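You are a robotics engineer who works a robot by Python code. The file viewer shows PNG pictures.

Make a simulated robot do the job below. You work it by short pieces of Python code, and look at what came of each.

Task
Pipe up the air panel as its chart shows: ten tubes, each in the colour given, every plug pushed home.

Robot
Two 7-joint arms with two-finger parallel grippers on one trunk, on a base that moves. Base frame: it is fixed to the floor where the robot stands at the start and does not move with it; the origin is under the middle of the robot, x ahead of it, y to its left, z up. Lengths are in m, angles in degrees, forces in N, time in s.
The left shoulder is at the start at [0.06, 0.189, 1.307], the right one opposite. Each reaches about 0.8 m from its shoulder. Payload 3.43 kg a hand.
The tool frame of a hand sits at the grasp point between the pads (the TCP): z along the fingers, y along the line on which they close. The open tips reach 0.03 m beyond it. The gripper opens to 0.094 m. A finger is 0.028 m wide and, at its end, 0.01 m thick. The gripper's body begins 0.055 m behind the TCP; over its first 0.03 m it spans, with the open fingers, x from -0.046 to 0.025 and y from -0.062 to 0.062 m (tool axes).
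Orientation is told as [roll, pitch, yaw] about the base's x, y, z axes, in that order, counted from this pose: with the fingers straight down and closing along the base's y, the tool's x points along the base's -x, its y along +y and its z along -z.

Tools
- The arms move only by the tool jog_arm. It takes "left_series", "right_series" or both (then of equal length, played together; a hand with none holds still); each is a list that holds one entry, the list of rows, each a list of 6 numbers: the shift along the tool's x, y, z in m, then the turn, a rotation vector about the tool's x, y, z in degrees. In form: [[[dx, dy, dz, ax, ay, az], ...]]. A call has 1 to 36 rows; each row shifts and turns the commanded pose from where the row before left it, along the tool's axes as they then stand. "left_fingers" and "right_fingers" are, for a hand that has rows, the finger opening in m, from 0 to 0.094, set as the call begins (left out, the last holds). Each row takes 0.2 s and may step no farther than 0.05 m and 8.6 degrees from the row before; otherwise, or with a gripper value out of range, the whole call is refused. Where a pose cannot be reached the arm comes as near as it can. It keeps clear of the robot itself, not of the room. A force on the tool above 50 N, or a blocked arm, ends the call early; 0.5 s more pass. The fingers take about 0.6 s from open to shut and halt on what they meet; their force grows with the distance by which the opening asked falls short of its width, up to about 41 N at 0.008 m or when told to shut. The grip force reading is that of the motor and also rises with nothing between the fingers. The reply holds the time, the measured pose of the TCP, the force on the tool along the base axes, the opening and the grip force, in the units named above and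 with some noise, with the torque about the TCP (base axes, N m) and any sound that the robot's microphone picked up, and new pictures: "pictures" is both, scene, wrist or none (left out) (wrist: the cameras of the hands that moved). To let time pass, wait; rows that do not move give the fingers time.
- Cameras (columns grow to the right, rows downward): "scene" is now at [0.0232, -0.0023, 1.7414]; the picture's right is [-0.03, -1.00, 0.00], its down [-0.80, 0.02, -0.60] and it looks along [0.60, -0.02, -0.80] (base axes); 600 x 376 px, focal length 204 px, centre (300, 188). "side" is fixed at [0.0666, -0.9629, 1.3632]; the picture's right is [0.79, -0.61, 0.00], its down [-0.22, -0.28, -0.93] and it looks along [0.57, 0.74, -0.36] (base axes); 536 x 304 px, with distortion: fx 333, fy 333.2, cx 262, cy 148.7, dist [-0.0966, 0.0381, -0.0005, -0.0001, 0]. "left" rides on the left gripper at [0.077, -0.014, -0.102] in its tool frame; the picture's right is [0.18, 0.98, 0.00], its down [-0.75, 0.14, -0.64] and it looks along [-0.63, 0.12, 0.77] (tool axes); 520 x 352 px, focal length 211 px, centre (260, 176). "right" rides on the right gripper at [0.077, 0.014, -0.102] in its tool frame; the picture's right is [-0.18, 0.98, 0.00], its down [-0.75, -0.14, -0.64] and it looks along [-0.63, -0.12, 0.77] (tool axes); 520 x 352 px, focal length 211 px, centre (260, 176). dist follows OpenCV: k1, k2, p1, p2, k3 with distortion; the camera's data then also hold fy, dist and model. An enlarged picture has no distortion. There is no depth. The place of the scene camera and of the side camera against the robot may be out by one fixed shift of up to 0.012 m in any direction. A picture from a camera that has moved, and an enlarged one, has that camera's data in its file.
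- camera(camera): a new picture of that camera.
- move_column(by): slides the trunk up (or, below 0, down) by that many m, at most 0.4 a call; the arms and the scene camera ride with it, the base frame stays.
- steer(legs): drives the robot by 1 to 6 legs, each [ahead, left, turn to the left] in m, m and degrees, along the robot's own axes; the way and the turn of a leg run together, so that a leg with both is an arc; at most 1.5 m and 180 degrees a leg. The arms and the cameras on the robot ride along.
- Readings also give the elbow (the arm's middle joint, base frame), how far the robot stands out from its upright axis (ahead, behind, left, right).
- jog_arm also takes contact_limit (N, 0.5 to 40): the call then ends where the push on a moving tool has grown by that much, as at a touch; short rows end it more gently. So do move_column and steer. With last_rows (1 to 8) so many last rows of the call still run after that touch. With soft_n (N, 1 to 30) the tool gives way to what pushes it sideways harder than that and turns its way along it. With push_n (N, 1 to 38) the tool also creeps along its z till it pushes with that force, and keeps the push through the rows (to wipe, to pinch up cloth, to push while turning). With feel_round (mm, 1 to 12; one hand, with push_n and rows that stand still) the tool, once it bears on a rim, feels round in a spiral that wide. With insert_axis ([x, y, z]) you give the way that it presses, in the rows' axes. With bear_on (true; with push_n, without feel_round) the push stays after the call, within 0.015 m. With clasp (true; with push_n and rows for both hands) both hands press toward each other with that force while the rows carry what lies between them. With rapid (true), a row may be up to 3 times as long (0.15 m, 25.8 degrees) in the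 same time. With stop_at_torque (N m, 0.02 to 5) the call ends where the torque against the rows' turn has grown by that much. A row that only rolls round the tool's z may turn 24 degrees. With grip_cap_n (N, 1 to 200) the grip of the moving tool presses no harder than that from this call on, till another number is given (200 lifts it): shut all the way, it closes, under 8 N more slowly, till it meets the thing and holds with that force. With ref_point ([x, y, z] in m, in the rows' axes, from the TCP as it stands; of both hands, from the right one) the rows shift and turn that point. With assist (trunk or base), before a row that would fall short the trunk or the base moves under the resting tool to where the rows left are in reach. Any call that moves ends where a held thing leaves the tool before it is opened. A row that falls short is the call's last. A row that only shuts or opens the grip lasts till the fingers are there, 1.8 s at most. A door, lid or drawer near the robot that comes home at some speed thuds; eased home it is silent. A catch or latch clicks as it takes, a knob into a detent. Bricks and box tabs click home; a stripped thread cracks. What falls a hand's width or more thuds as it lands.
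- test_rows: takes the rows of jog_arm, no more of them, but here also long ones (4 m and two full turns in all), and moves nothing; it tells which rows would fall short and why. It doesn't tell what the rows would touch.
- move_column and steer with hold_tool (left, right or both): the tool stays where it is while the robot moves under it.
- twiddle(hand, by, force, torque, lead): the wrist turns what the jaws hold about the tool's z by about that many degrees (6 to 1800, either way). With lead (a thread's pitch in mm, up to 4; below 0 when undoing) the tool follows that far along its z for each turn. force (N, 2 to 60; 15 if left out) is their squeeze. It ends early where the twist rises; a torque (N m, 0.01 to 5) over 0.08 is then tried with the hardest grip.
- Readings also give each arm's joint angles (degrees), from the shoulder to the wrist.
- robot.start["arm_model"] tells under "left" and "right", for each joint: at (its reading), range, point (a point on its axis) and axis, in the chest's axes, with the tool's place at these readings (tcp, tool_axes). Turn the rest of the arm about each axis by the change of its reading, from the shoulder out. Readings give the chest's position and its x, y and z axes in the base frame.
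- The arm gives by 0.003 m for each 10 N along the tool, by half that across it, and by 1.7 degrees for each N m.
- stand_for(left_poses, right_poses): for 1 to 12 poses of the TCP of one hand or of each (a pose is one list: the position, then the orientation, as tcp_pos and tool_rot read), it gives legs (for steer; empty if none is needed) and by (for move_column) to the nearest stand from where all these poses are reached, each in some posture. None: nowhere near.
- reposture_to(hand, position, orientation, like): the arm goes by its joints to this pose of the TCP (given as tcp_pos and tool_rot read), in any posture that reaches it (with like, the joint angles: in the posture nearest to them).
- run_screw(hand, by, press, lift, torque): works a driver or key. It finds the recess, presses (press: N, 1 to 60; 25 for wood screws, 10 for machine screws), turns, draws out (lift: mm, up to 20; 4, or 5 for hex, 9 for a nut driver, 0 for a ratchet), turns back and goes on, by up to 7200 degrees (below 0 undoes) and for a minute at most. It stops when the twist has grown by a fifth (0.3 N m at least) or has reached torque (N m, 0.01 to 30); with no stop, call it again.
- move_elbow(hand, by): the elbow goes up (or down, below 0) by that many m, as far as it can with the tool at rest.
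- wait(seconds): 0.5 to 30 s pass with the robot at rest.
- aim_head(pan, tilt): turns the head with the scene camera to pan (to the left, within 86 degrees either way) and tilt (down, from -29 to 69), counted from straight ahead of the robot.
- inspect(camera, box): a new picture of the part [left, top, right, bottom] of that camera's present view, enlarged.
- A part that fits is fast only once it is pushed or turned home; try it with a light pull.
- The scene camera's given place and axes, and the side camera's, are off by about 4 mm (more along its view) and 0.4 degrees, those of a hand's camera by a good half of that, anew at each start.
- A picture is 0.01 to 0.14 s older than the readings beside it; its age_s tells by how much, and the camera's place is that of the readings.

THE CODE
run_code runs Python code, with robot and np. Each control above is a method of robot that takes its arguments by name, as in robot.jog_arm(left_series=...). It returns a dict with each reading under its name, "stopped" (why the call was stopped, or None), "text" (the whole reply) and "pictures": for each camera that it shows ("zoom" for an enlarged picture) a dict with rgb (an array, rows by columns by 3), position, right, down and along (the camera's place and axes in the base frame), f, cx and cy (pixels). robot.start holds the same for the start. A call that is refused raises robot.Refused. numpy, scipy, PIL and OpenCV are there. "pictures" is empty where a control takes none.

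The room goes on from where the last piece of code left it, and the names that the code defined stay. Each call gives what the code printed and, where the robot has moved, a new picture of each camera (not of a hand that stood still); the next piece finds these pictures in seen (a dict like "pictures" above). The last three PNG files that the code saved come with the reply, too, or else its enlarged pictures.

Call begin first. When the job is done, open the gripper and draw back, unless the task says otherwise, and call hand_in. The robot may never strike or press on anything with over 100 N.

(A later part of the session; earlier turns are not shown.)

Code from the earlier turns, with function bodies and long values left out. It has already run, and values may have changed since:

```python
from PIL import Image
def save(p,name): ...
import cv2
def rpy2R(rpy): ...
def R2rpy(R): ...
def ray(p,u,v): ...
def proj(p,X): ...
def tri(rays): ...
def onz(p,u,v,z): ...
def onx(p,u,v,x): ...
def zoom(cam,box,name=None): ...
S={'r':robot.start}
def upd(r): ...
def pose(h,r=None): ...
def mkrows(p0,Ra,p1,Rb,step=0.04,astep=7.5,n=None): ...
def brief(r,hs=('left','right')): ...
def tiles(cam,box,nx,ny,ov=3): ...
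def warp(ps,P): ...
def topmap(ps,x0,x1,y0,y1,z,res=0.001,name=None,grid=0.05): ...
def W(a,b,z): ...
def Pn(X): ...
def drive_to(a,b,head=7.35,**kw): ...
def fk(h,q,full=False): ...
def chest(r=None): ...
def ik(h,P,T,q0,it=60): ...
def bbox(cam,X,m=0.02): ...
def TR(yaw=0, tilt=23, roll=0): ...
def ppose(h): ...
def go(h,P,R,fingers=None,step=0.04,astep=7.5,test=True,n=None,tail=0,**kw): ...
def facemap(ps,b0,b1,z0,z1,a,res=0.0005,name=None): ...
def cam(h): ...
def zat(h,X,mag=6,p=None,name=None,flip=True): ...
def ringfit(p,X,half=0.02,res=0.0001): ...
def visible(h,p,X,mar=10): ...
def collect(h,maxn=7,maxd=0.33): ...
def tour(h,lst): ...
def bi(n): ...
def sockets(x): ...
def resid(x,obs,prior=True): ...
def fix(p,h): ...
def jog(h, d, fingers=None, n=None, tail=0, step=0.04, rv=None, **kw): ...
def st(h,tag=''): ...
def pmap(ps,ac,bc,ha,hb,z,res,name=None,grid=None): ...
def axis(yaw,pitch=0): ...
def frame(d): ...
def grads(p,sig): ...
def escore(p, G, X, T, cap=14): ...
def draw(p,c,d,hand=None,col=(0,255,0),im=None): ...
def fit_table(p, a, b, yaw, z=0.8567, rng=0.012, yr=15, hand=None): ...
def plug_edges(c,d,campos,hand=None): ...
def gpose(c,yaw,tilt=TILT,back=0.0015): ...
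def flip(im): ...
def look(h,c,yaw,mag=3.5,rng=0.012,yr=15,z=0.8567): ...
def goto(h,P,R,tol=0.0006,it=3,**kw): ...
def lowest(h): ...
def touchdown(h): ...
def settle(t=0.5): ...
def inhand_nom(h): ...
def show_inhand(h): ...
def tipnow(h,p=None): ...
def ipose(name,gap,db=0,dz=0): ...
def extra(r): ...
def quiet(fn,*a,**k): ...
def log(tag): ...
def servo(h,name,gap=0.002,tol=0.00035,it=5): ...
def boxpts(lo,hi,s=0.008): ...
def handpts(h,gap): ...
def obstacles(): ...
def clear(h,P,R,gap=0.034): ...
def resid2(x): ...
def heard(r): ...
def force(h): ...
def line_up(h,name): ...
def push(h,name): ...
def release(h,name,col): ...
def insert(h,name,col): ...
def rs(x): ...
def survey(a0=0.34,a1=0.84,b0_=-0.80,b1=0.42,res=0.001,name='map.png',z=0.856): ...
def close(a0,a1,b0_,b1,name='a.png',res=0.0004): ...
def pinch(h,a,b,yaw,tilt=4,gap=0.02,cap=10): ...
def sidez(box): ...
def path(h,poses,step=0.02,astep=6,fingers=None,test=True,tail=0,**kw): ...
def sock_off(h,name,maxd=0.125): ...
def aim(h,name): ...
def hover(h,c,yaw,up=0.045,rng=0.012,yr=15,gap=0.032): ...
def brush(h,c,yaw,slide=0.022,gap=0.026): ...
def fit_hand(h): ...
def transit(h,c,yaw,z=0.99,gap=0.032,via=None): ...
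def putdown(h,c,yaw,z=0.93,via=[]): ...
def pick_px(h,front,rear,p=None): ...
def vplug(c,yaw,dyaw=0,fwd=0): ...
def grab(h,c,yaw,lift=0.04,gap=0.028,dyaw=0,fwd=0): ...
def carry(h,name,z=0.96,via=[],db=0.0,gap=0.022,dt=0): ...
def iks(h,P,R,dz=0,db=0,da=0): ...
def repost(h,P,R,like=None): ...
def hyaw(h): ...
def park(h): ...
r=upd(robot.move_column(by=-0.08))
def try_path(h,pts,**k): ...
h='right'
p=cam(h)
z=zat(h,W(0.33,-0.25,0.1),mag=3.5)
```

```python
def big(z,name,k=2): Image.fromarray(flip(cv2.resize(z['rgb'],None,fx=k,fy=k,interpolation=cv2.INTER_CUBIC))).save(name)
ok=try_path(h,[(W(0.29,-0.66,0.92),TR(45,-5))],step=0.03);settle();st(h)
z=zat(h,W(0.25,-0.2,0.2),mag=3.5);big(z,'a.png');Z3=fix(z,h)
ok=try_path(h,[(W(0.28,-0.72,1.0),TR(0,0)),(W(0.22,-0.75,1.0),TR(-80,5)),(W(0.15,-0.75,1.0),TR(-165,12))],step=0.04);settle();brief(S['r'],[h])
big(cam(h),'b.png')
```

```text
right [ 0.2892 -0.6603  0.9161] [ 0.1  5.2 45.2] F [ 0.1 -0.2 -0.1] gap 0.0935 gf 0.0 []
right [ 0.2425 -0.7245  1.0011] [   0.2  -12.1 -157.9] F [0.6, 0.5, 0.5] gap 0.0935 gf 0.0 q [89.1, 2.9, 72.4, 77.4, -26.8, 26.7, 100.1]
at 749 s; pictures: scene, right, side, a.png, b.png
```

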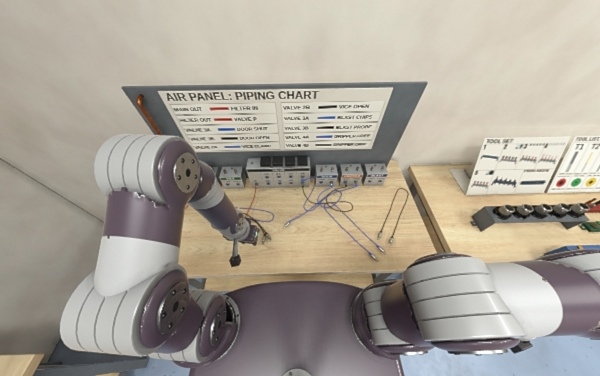

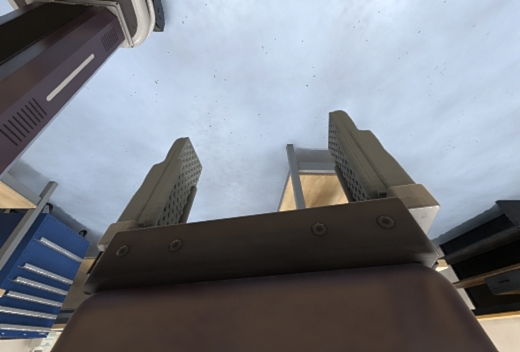

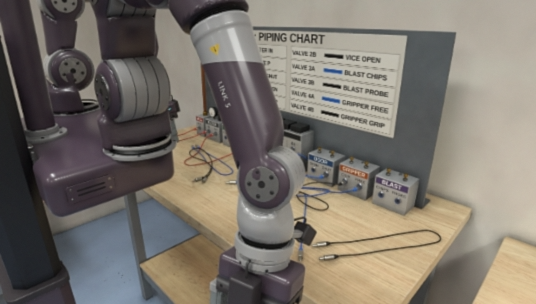

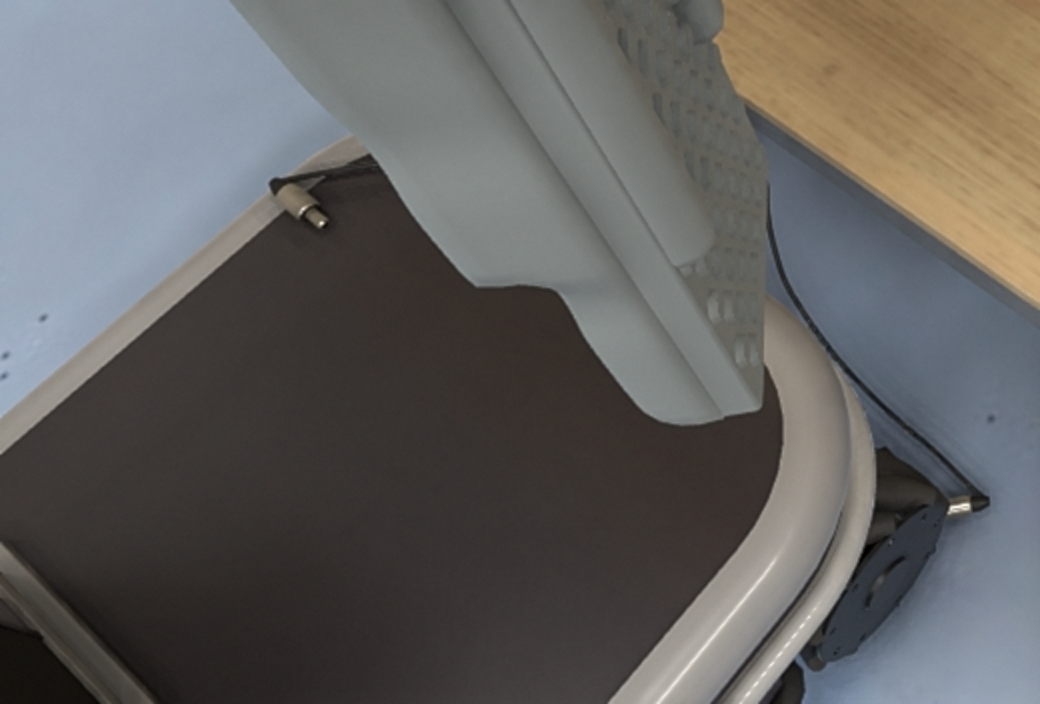

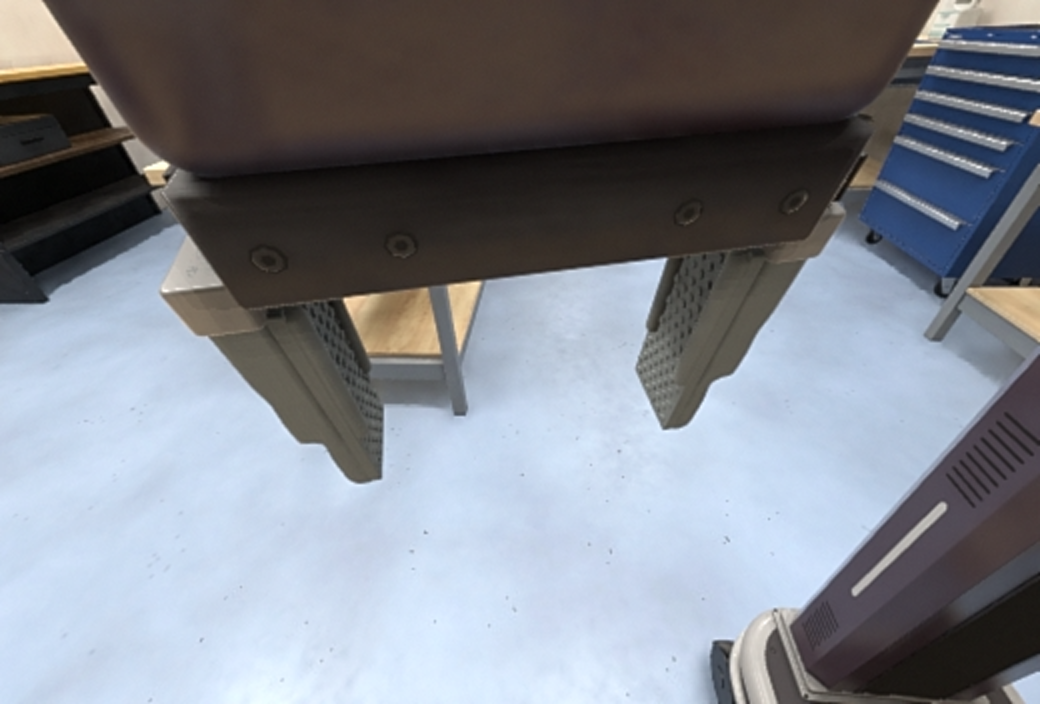

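```python
pr=fix(seen['right'],'right')
for n_,uv in[('bench R leg',(290,145)),('left bench leg',(53,182)),('cabinet',(48,205))]: print(n_,Pn(onz(pr,*uv,0)))
ok=try_path(h,[(W(0.22,-0.75,1.02),TR(-80,5)),(W(0.36,-0.68,1.05),TR(-20,3)),(W(0.44,-0.50,1.05),TR(20,0))],step=0.04);brief(S['r'])
r=upd(robot.steer(legs=[[-0.15,0,0]],contact_limit=20));print(r['stopped'],heard(r),r['robot x, y, heading'])
settle();z=zat(h,W(0.25,-0.25,0.1),mag=2.5);big(z,'a.png')
```

```text
bench R leg [-0.7646 -1.0768  0.    ]
left bench leg [-1.2333  0.766   0.    ]
cabinet [-1.5929  1.038   0.    ]
left [ 0.4424 -0.0059  1.0388] [ 0.1 -9.8 -2.8] F [1.2, -0.4, -0.3] gap 0.0293 gf 0.0 q [-5.7, 3.3, 42.7, 126.1, -17.7, -2.0, 13.3]
right [ 0.4993 -0.4416  1.0489] [ 0.  -0.3 27.2] F [1.3, 0.1, 0.0] gap 0.0935 gf 0.1 q [19.4, -4.2, 54.8, 107.2, 0.2, 21.9, -39.5]
None [] [-0.0012, -0.2248, 7.5]
at 760 s; pictures: scene, right, left, side, a.png
```

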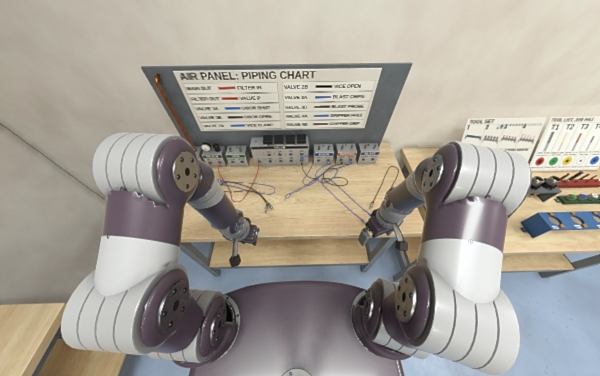

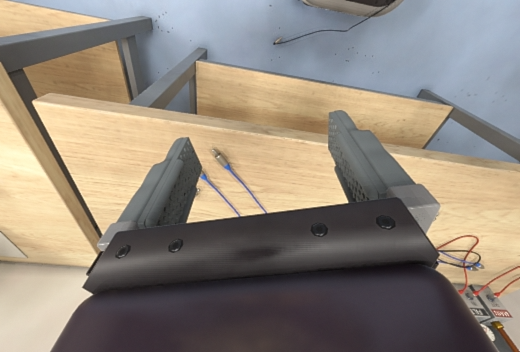

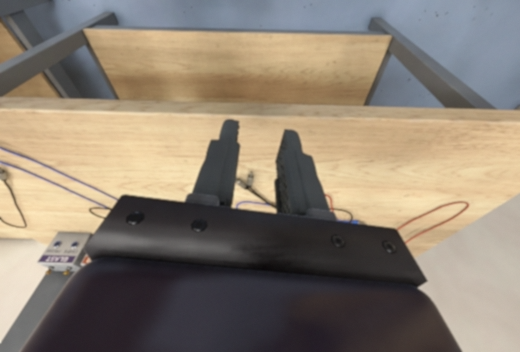

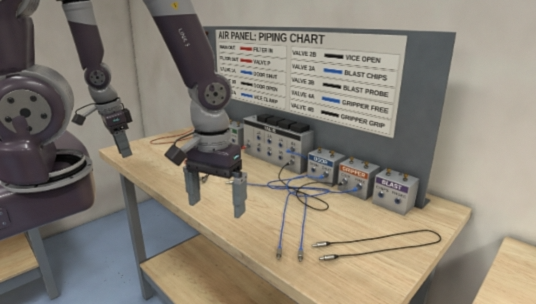

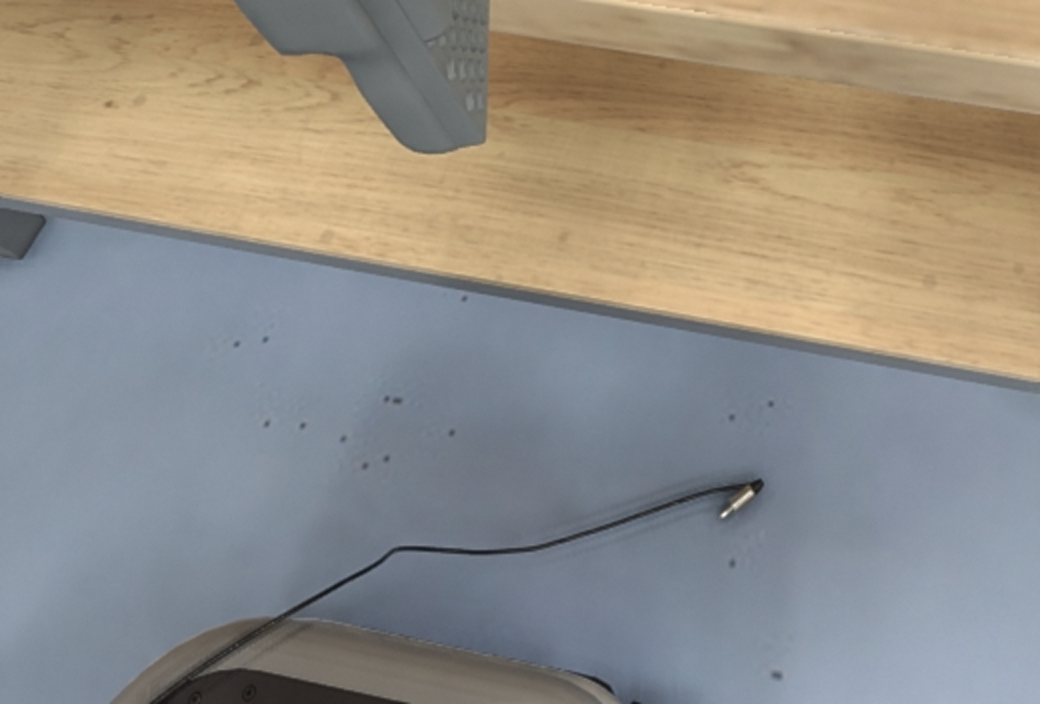

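```python
r=upd(robot.steer(legs=[[-0.2,0,0]],contact_limit=20));print(r['stopped'],heard(r),r['robot x, y, heading'])
p=Pn(pose(h)[0]);go(h,W(p[0]+0.0,p[1],1.03),TR(30,-22));settle();st(h)
z=zat(h,W(0.05,-0.22,0.1),mag=2);big(z,'a.png')
```

```text
None [] [-0.2024, -0.2514, 7.8]
 right [ 0.085  -0.4991  1.0297] [-0.2 22.1 29.6] F [-0.1  0.4 -1.2] gap 0.0935 gf 0.0 []
at 767 s; pictures: scene, right, left, side, a.png
```

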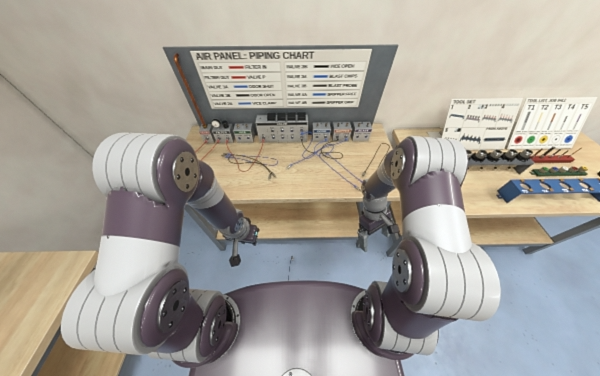

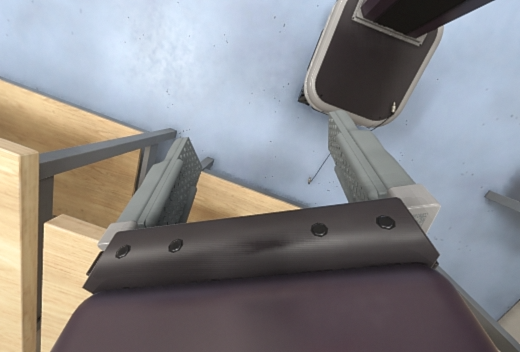

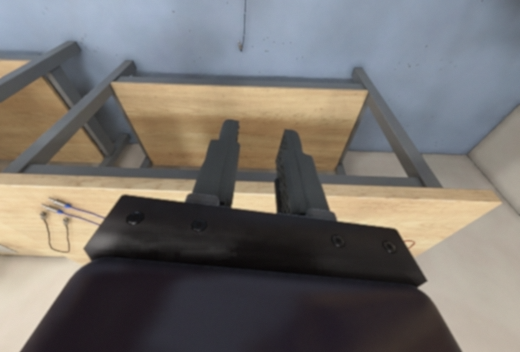

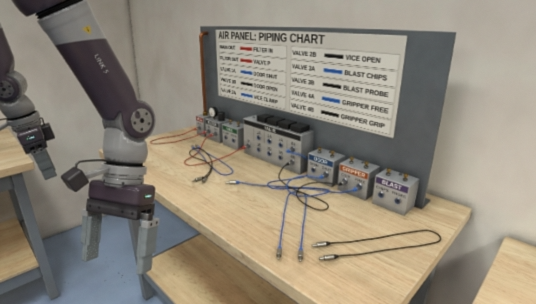

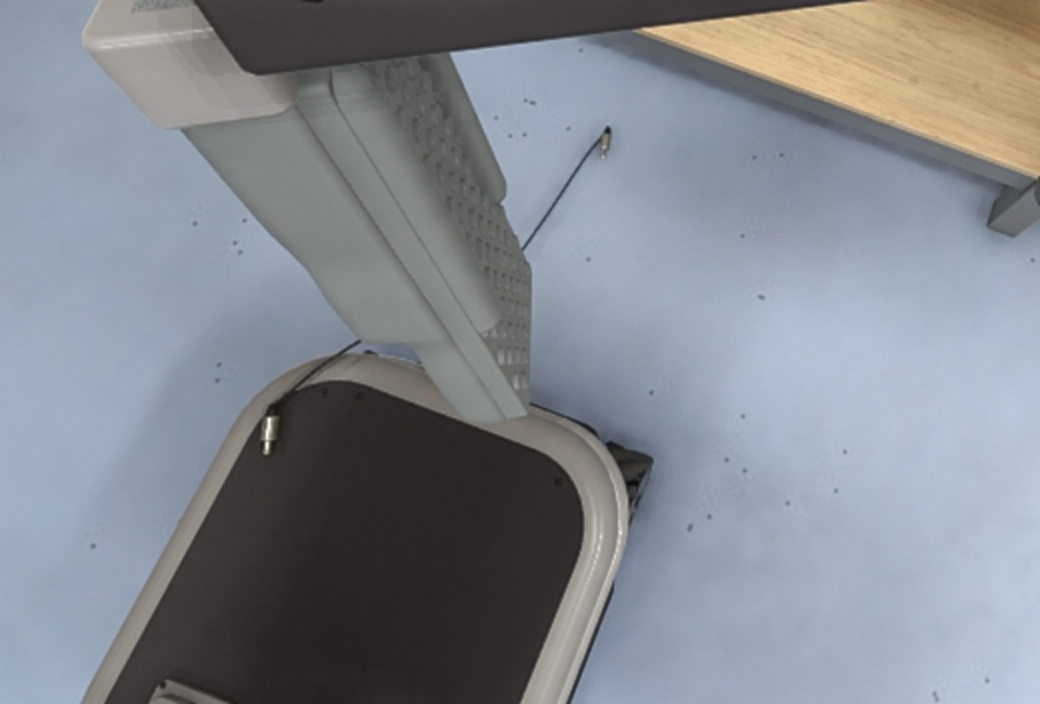

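```python
r=upd(robot.steer(legs=[[-0.24,0,0]],contact_limit=20));print(r['stopped'],heard(r),r['robot x, y, heading']);x,y,_=r['robot x, y, heading'];BA=Pn([x,y,0]);print(BA)
ok=try_path('left',[(W(BA[0]+0.36,BA[1]+0.30,1.17),TR(0,0))],step=0.04)
ok=try_path('right',[(W(BA[0]+0.38,BA[1]-0.25,1.10),TR(10,-10))],step=0.04)
brief(S['r'])
r=upd(robot.move_column(by=-0.35));print(r['stopped'],r['chest position'],r['stands out'])
r=upd(robot.aim_head(pan=0,tilt=60));settle()
z=zoom('scene',[230,170,370,300],'a.png')
```

```text
None [] [-0.4401, -0.2838, 7.4]
[-0.4728 -0.2252  0.    ]
left hand would fall short: row 3, 4, 5 (row 3: joint 4, 5 at its end (1 is at the shoulder); short by 0.039 m and 3.0 degrees; another posture of the arm reaches the last pose; with assist the robot looks for a place from which the rows are in reach)
left [-0.1518 -0.0826  1.0372] [ 0.1 -9.7 -2.7] F [-0.7, 0.2, -0.2] gap 0.0293 gf 0.0 q [-5.7, 3.3, 42.7, 126.1, -17.7, -2.0, 13.3]
right [-0.0293 -0.4829  1.098 ] [ 0.1  9.9 17.1] F [-0.5, 0.7, 1.0] gap 0.0935 gf 0.0 q [8.8, 7.3, 43.5, 90.6, -4.3, 48.1, -15.5]
None [-0.4407, -0.2833, 0.9121] [0.463, 0.25, 0.262, 0.313]
at 780 s; pictures: scene, right, left, side, a.png
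```

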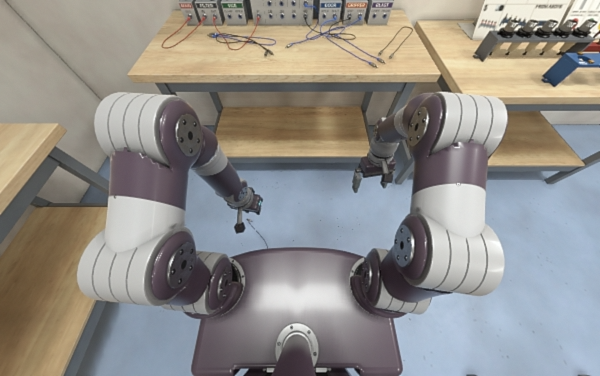

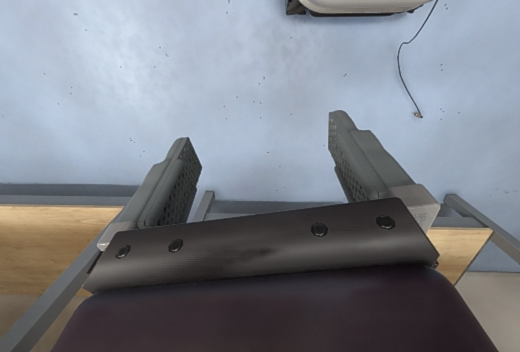

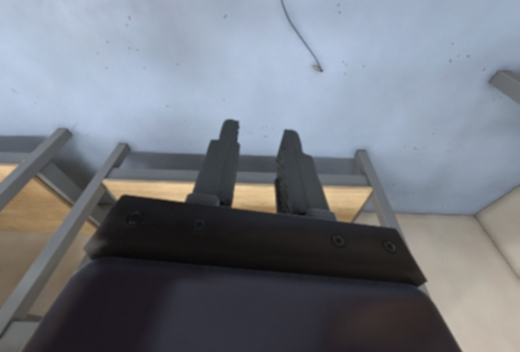

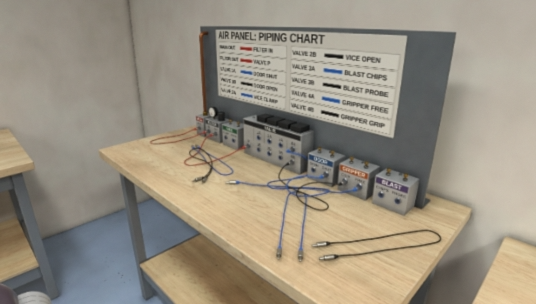

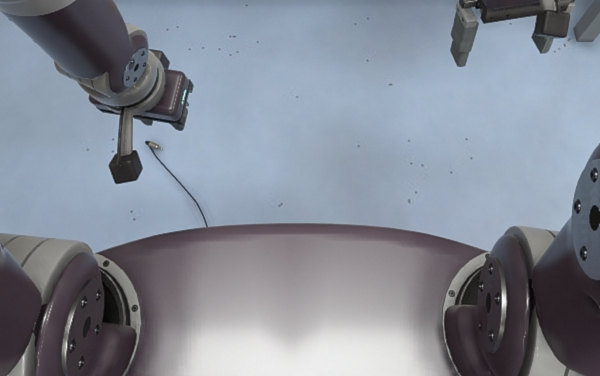

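```python
go('right',W(BA[0]+0.38,BA[1]-0.05,0.66),TR(50,-20));settle();brief(S['r'])
z=zat('right',W(BA[0]+0.25,BA[1]+0.17,0.0),mag=2);big(z,'a.png');Z1=fix(z,'right')
```

```text
left [-0.1513 -0.0828  0.6868] [ 0.1 -9.7 -2.7] F [-0.8, 0.1, -0.5] gap 0.0293 gf 0.1 q [-5.7, 2.2, 45.2, 124.5, -19.5, -1.8, 15.2]
right [-0.0561 -0.2878  0.6625] [ 0.2 20.  57.1] F [-0.9, 0.8, -0.1] gap 0.0935 gf 0.1 q [-27.3, 28.5, 44.5, 74.7, -9.4, 51.4, -15.3]
at 783 s; pictures: scene, right, side, a.png
```

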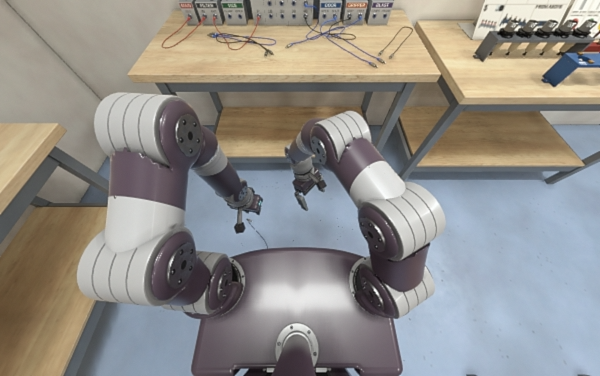

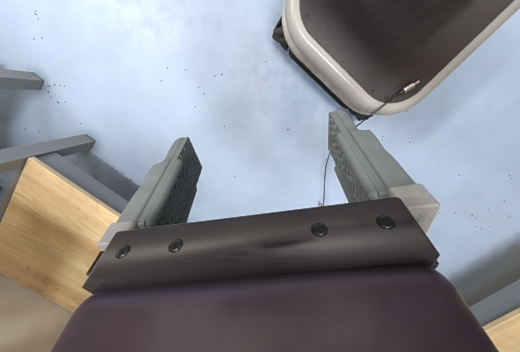

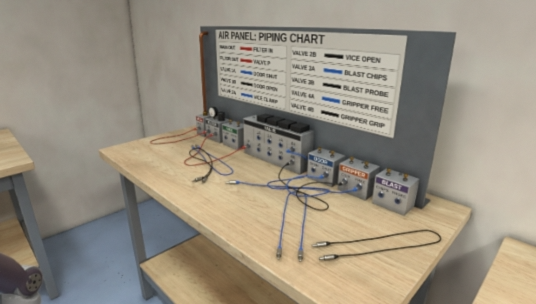

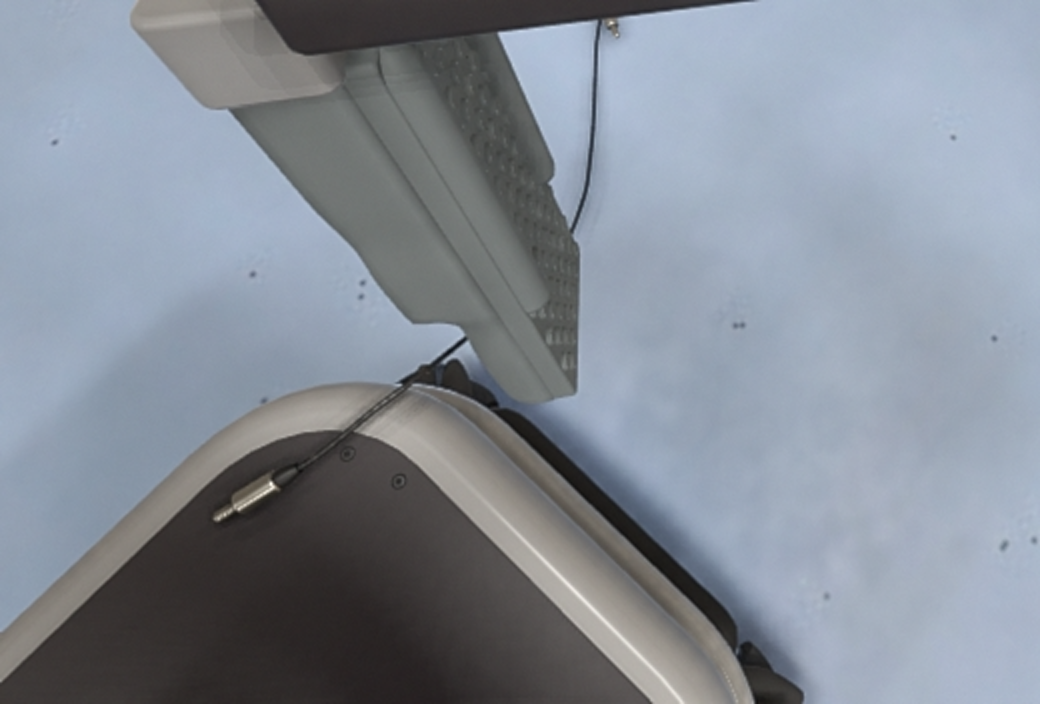

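```python
r=upd(robot.move_column(by=-0.25));print(r['stopped'],r['chest position'])
go('right',W(BA[0]+0.38,BA[1]-0.10,0.40),TR(85,-5));settle();brief(S['r'])
ZR=[fix(p,'right') for p in tiles('right',[120,4,420,200],3,3)];ZL=[fix(p,'left') for p in tiles('left',[120,4,420,200],3,3)]
a=pmap(ZR,BA[0]+0.37,BA[1]+0.15,0.2,0.12,0.002,0.0005,None,0.05);b=pmap(ZL,BA[0]+0.37,BA[1]+0.15,0.2,0.12,0.002,0.0005,None,0.05)
Image.fromarray(np.hstack([a,b,np.minimum(np.where(a.sum(-1,keepdims=True)==0,255,a),np.where(b.sum(-1,keepdims=True)==0,255,b)).astype(np.uint8)])).save('a.png')
```

```text
None [-0.4404, -0.2827, 0.6647]
left [-0.151  -0.0845  0.4372] [ 0.1 -9.7 -2.7] F [-0.9, 0.3, 0.1] gap 0.0293 gf 0.0 q [-5.8, 2.0, 45.7, 124.1, -19.7, -1.8, 15.4]
right [-0.0488 -0.3347  0.3996] [ 0.   5.3 92.5] F [-0.8, 0.5, 0.1] gap 0.0935 gf 0.0 q [-18.4, 15.1, 54.1, 88.0, -11.7, 25.2, -56.0]
at 789 s; pictures: scene, right, left, side, a.png
```

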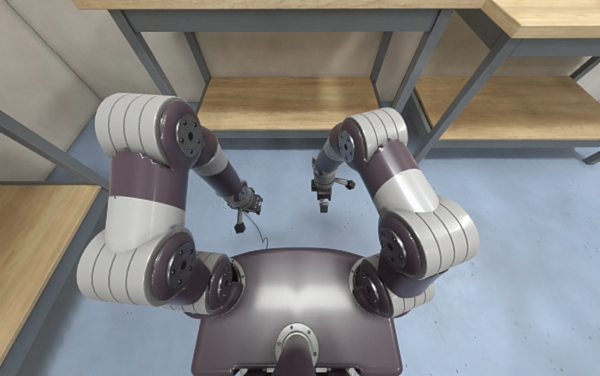

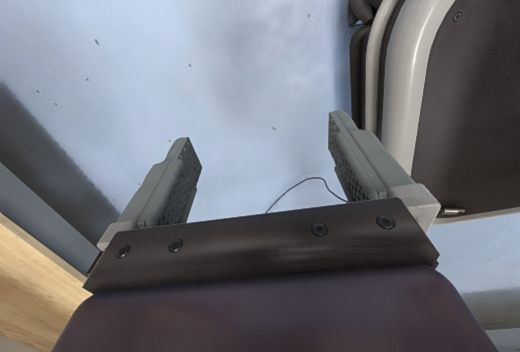

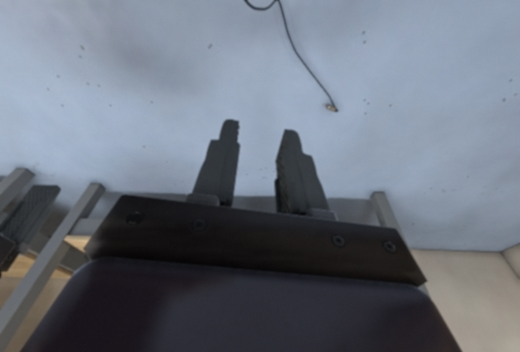

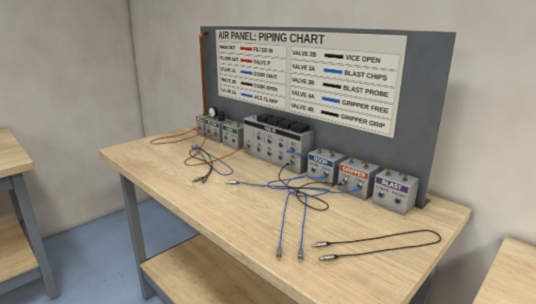

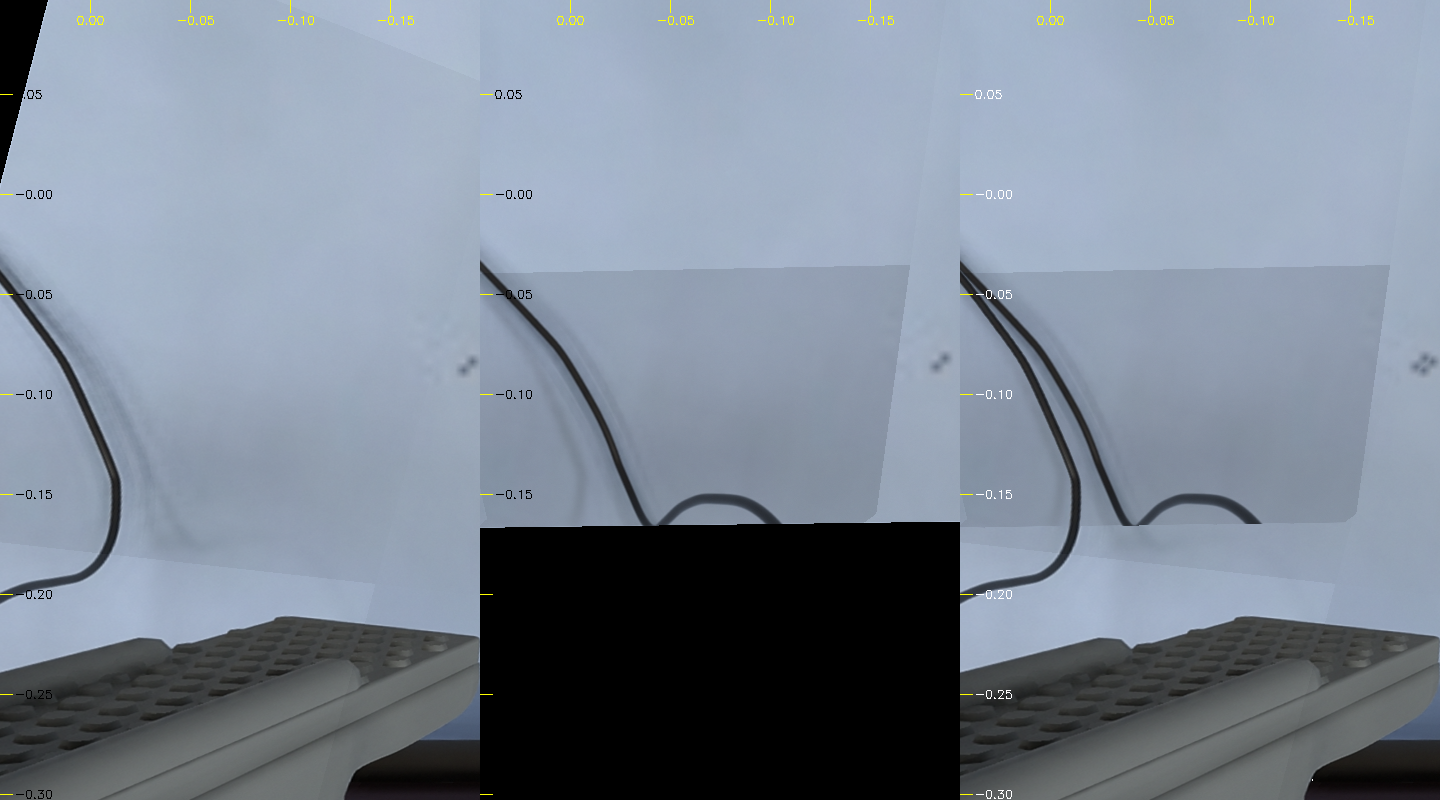

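```python
go('right',W(BA[0]+0.38,BA[1]-0.30,0.46),TR(0,0))
h='left'
tgt=W(-0.150,-0.033,0.05)
for dz in(-0.1,-0.15,-0.2):
    for o in iks(h,tgt,TR(-155,0),dz=dz):print(dz,round(o[0]),o[1].round(0))
ok=try_path(h,[(W(-0.12,-0.04,0.40),TR(-10,-8)),(W(-0.12,-0.03,0.33),TR(-80,0)),(W(-0.135,-0.028,0.29),TR(-155,0))],step=0.03,fingers=0.05)
settle();brief(S['r'])
```

```text
-0.1 20 [  1.  55.  75.  50. -84.  -0. -72.]
-0.1 20 [  1.  55.  75.  50. 103.   0. 102.]
-0.1 19 [   1.   55.   76.   50. -144.   -0.  -11.]
-0.1 16 [   1.   65.   51.   73.   -0.   -9. -156.]
-0.1 1 [  1.  55.  75.  50.  33.   0. 171.]
-0.1 1 [  1.  55.  75.  50. 163.   0.  41.]
-0.15 18 [  1.  42.  77.  62.  99.   0. 106.]
-0.15 18 [  1.  42.  77.  62. -79.  -0. -77.]
-0.15 18 [   1.   42.   77.   61. -139.   -0.  -17.]
-0.15 16 [   1.   54.   53.   82.   -0.   -9. -156.]
-0.15 1 [  1.  42.  77.  62.  33.  -0. 171.]
-0.15 1 [  1.  42.  77.  61. 163.  -0.  41.]
-0.2 23 [  1.  32.  72.  76. -71.  -0. -85.]
-0.2 22 [  1.  32.  73.  76.  93.   0. 112.]
-0.2 22 [   1.   32.   73.   76. -134.   -0.  -22.]
-0.2 16 [   1.   43.   53.   91.    0.   -7. -156.]
-0.2 1 [  1.  32.  72.  76.  33.   0. 171.]
-0.2 1 [  1.  31.  73.  76. 163.  -0.  41.]
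left [-0.1291 -0.0453  0.29  ] [   0.1    0.  -147.8] F [0.0, 0.2, 0.1] gap 0.0503 gf 0.1 q [1.7, 32.1, 56.7, 91.2, -88.3, 0.0, -68.5]
right [-0.0269 -0.5313  0.4595] [0.3 0.1 7.4] F [0.7, -0.1, -0.1] gap 0.0935 gf 0.0 q [19.2, 6.5, 50.2, 92.7, 0.5, 30.7, -19.8]
at 800 s; pictures: scene, right, left, side
```

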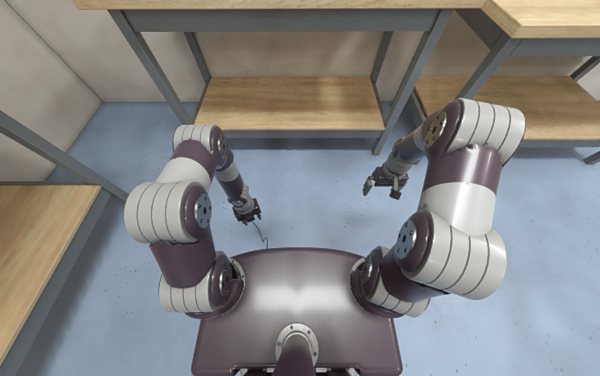

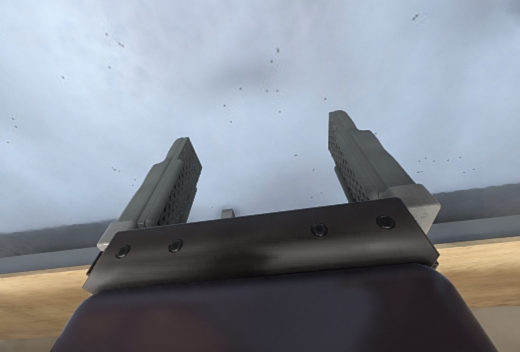

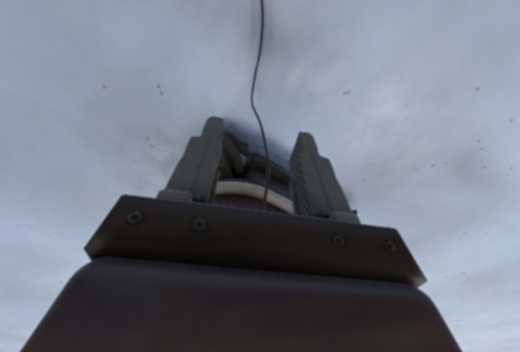

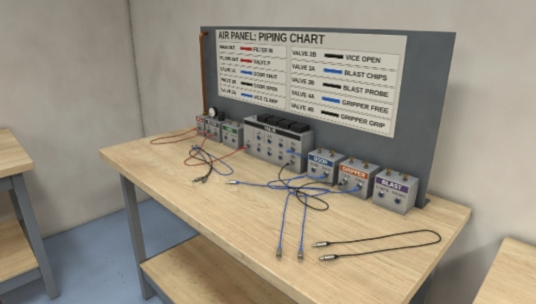

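```python
r=upd(robot.move_column(by=-0.15,contact_limit=10));print(r['stopped'],r['chest position'])
go('right',W(-0.12,-0.36,0.20),TR(88,22));settle();brief(S['r'])
z=zat('right',W(-0.15,-0.03,0.06),mag=2.2);big(z,'a.png');ZR=fix(z,'right')
z=zat('left',W(-0.16,-0.03,0.03),mag=2);big(z,'b.png');ZL=fix(z,'left')
```

```text
None [-0.4402, -0.2834, 0.5164]
left [-0.1288 -0.0451  0.14  ] [   0.1    0.  -147.8] F [0.6, 0.0, 0.3] gap 0.0503 gf 0.0 q [1.6, 32.4, 57.8, 89.7, -87.6, 0.0, -69.2]
right [-0.0722 -0.3744  0.1981] [ -0.6 -21.8  95.4] F [-0.4, 0.6, -0.3] gap 0.0935 gf 0.1 q [4.8, 4.2, 88.2, 68.5, 50.1, 28.9, -139.3]
at 813 s; pictures: scene, right, left, side, a.png, b.png
```

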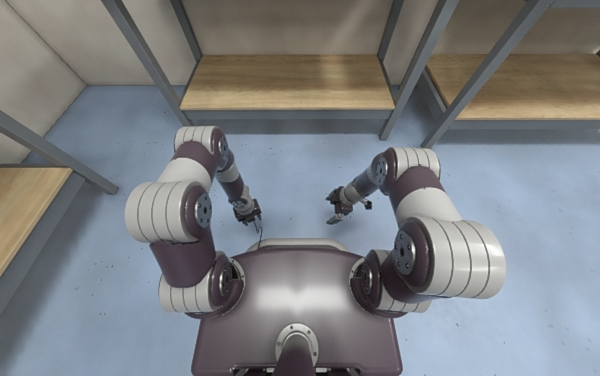

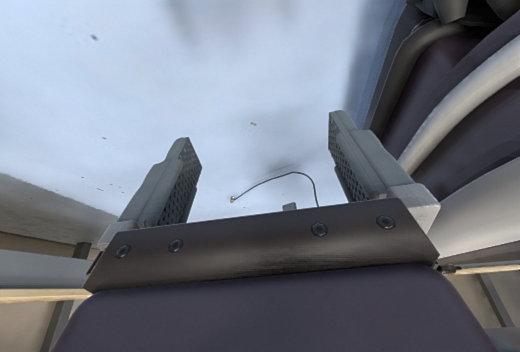

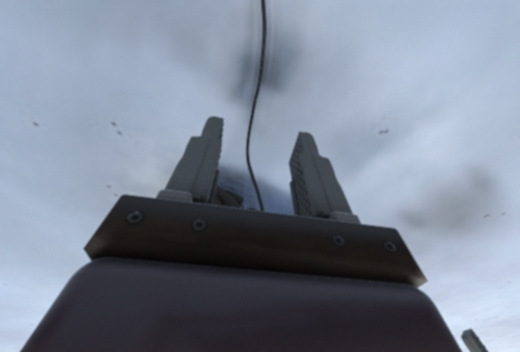

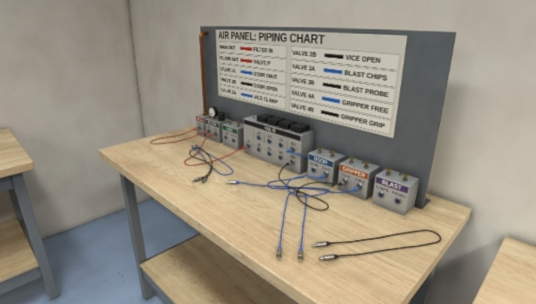

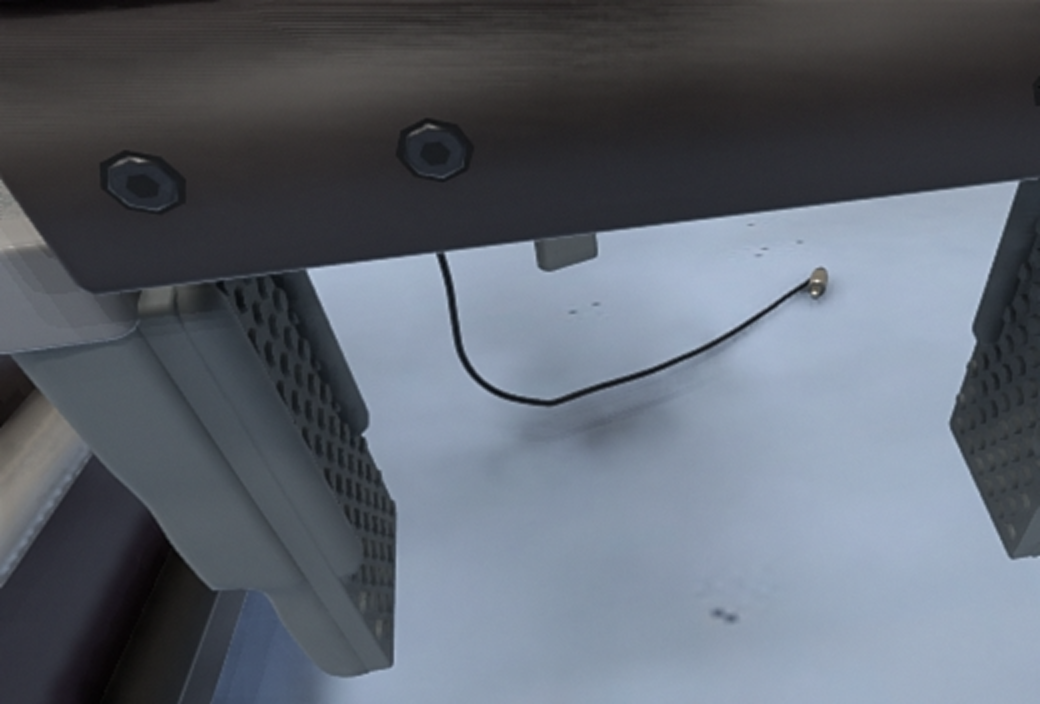

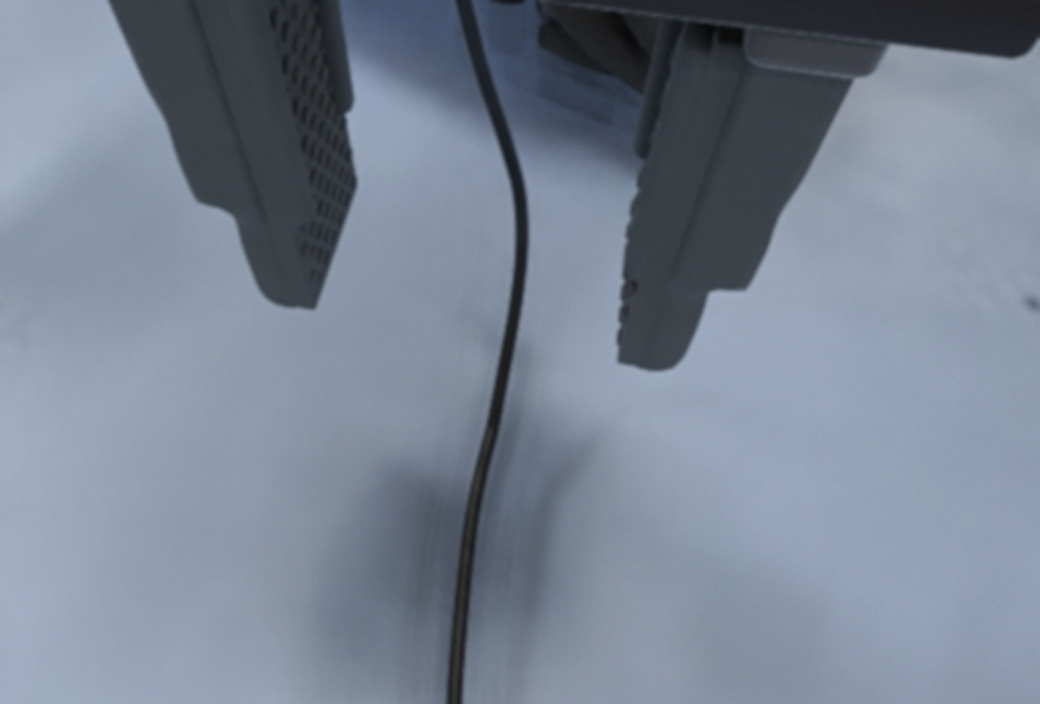

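```python
def unfl(p,u,v,k=2):
    H,Wd=p['rgb'].shape[:2];return ray(p,Wd-u/k,H-v/k)
Lc=np.array([(455,700),(462,600),(475,500),(494,425),(512,330),(522,230),(515,175),(490,90),(465,10)],float)
Lc=np.stack([np.interp(np.linspace(0,8,200),np.arange(9),Lc[:,i]) for i in(0,1)],1)
C3=[]
for uv in[(650,371),(600,387),(550,403),(510,398),(480,382),(460,350),(450,290)]:
    b=min((tri([unfl(ZR,*uv),unfl(ZL,*q)]) for q in Lc),key=lambda t:t[1][0]);C3.append(Pn(b[0]));print(uv,Pn(b[0]),round(b[1][0],4))
```

```text
(650, 371) [-0.0841  0.0006  0.0192] 0.0017
(600, 387) [-0.1126 -0.0146  0.0217] 0.0001
(550, 403) [-0.1408 -0.0265  0.0231] 0.0002
(510, 398) [-0.1606 -0.0347  0.034 ] 0.0002
(480, 382) [-0.1735 -0.0416  0.0493] 0.0001
(460, 350) [-0.1794 -0.0477  0.071 ] 0.0001
(450, 290) [-0.1776 -0.0563  0.1056] 0.0001
at 813 s; pictures: none, as the robot has not moved
```

```python
go(h,W(-0.148,-0.030,0.12),TR(-155,0),fingers=0.06)
go(h,W(-0.150,-0.031,0.042),TR(-155,0),step=0.01,contact_limit=5);settle();st(h)
z=zat('left',W(-0.15,-0.03,0.03),mag=1.6);im1=flip(z['rgb'])
jog(h,[0,0,0],fingers=0.0,tail=10,grip_cap_n=15);st(h)
jog(h,W(0.04,0.01,0.08),step=0.01);settle();st(h)
z=zat('right',W(-0.12,-0.03,0.06),mag=2.2);im2=flip(z['rgb'])
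Image.fromarray(np.hstack([im1,im2])).save('a.png')
```

```text
left [-0.1494 -0.027   0.0433] [   0.1    0.3 -154.6] F [-0.4  0.6  1. ] gap 0.0596 gf 0.2 []
 left [-0.1496 -0.0271  0.0435] [   0.2    0.3 -154.6] F [-0.2 -0.8 -0.6] gap 0.0032 gf 17.0 []
 left [-0.1065 -0.0183  0.1234] [   0.2    0.3 -154.6] F [-0.1  0.4 -0.2] gap 0.0032 gf 16.7 []
at 826 s; pictures: scene, left, side, a.png
```

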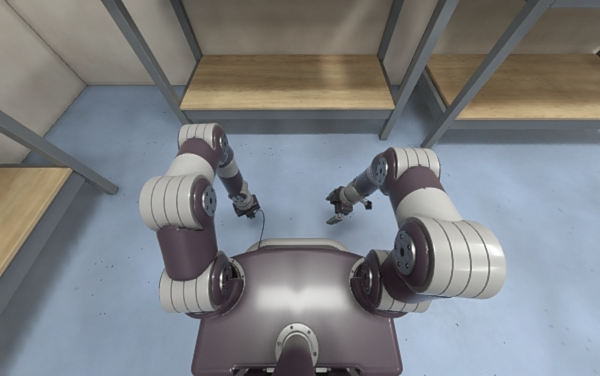

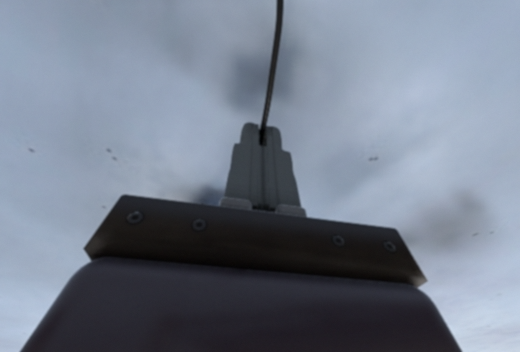

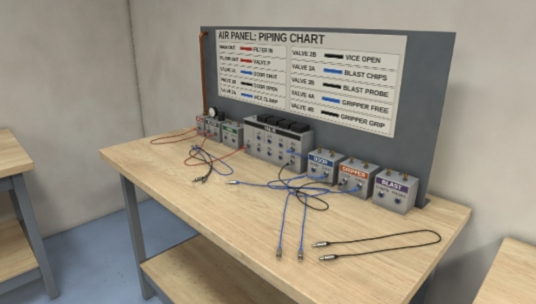

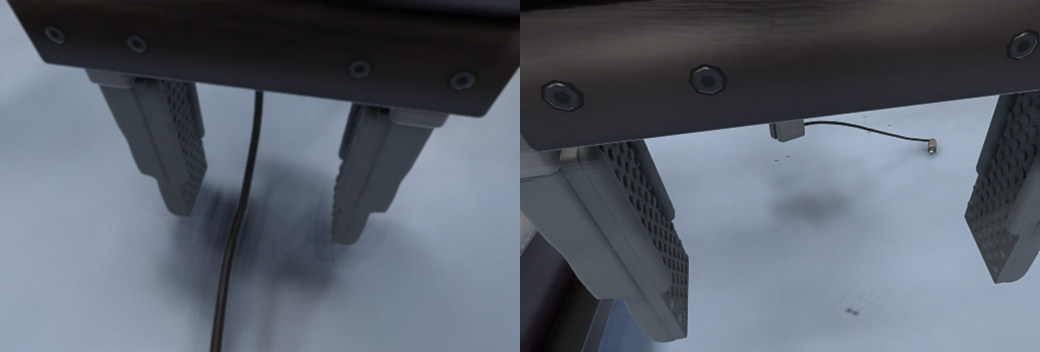

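```python
ok=try_path('right',[(W(-0.10,-0.45,0.28),TR(40,5)),(W(-0.10,-0.52,0.33),TR(0,0))],step=0.04)
ok=try_path(h,[(W(-0.11,-0.03,0.20),TR(-140,0)),(W(-0.12,-0.04,0.28),TR(-120,0))],step=0.015)
for d_ in(0.2,0.2,0.3):
    r=upd(robot.move_column(by=d_));print(r['stopped'],heard(r),r['chest position'],r['left_finger_gap'],r['left_wrist_force'])
settle(3);brief(S['r'])
go('right',W(-0.10,-0.50,1.0),TR(85,0));settle()
big(cam('right'),'a.png')
```

```text
None [] [-0.4404, -0.2824, 0.7147] 0.0032 [1.1, 0.8, 0.7]
None [] [-0.4402, -0.2837, 0.9132] 0.0032 [0.0, 0.2, -0.2]
None [] [-0.4395, -0.2832, 1.2133] 0.0032 [-0.7, 0.0, 0.2]
left [-0.1132 -0.0543  0.9813] [  -0.3    0.1 -112.9] F [0.9, 0.8, -1.1] gap 0.0032 gf 17.3 q [-0.8, 42.9, -11.6, 140.3, -0.8, 8.6, -118.6]
right [-0.0317 -0.5263  1.033 ] [0.2 0.3 7.4] F [-0.9, -0.6, -0.3] gap 0.0935 gf 0.1 q [18.5, 9.4, 37.2, 103.4, 0.0, 30.3, -18.7]
at 851 s; pictures: scene, right, left, side, a.png
```

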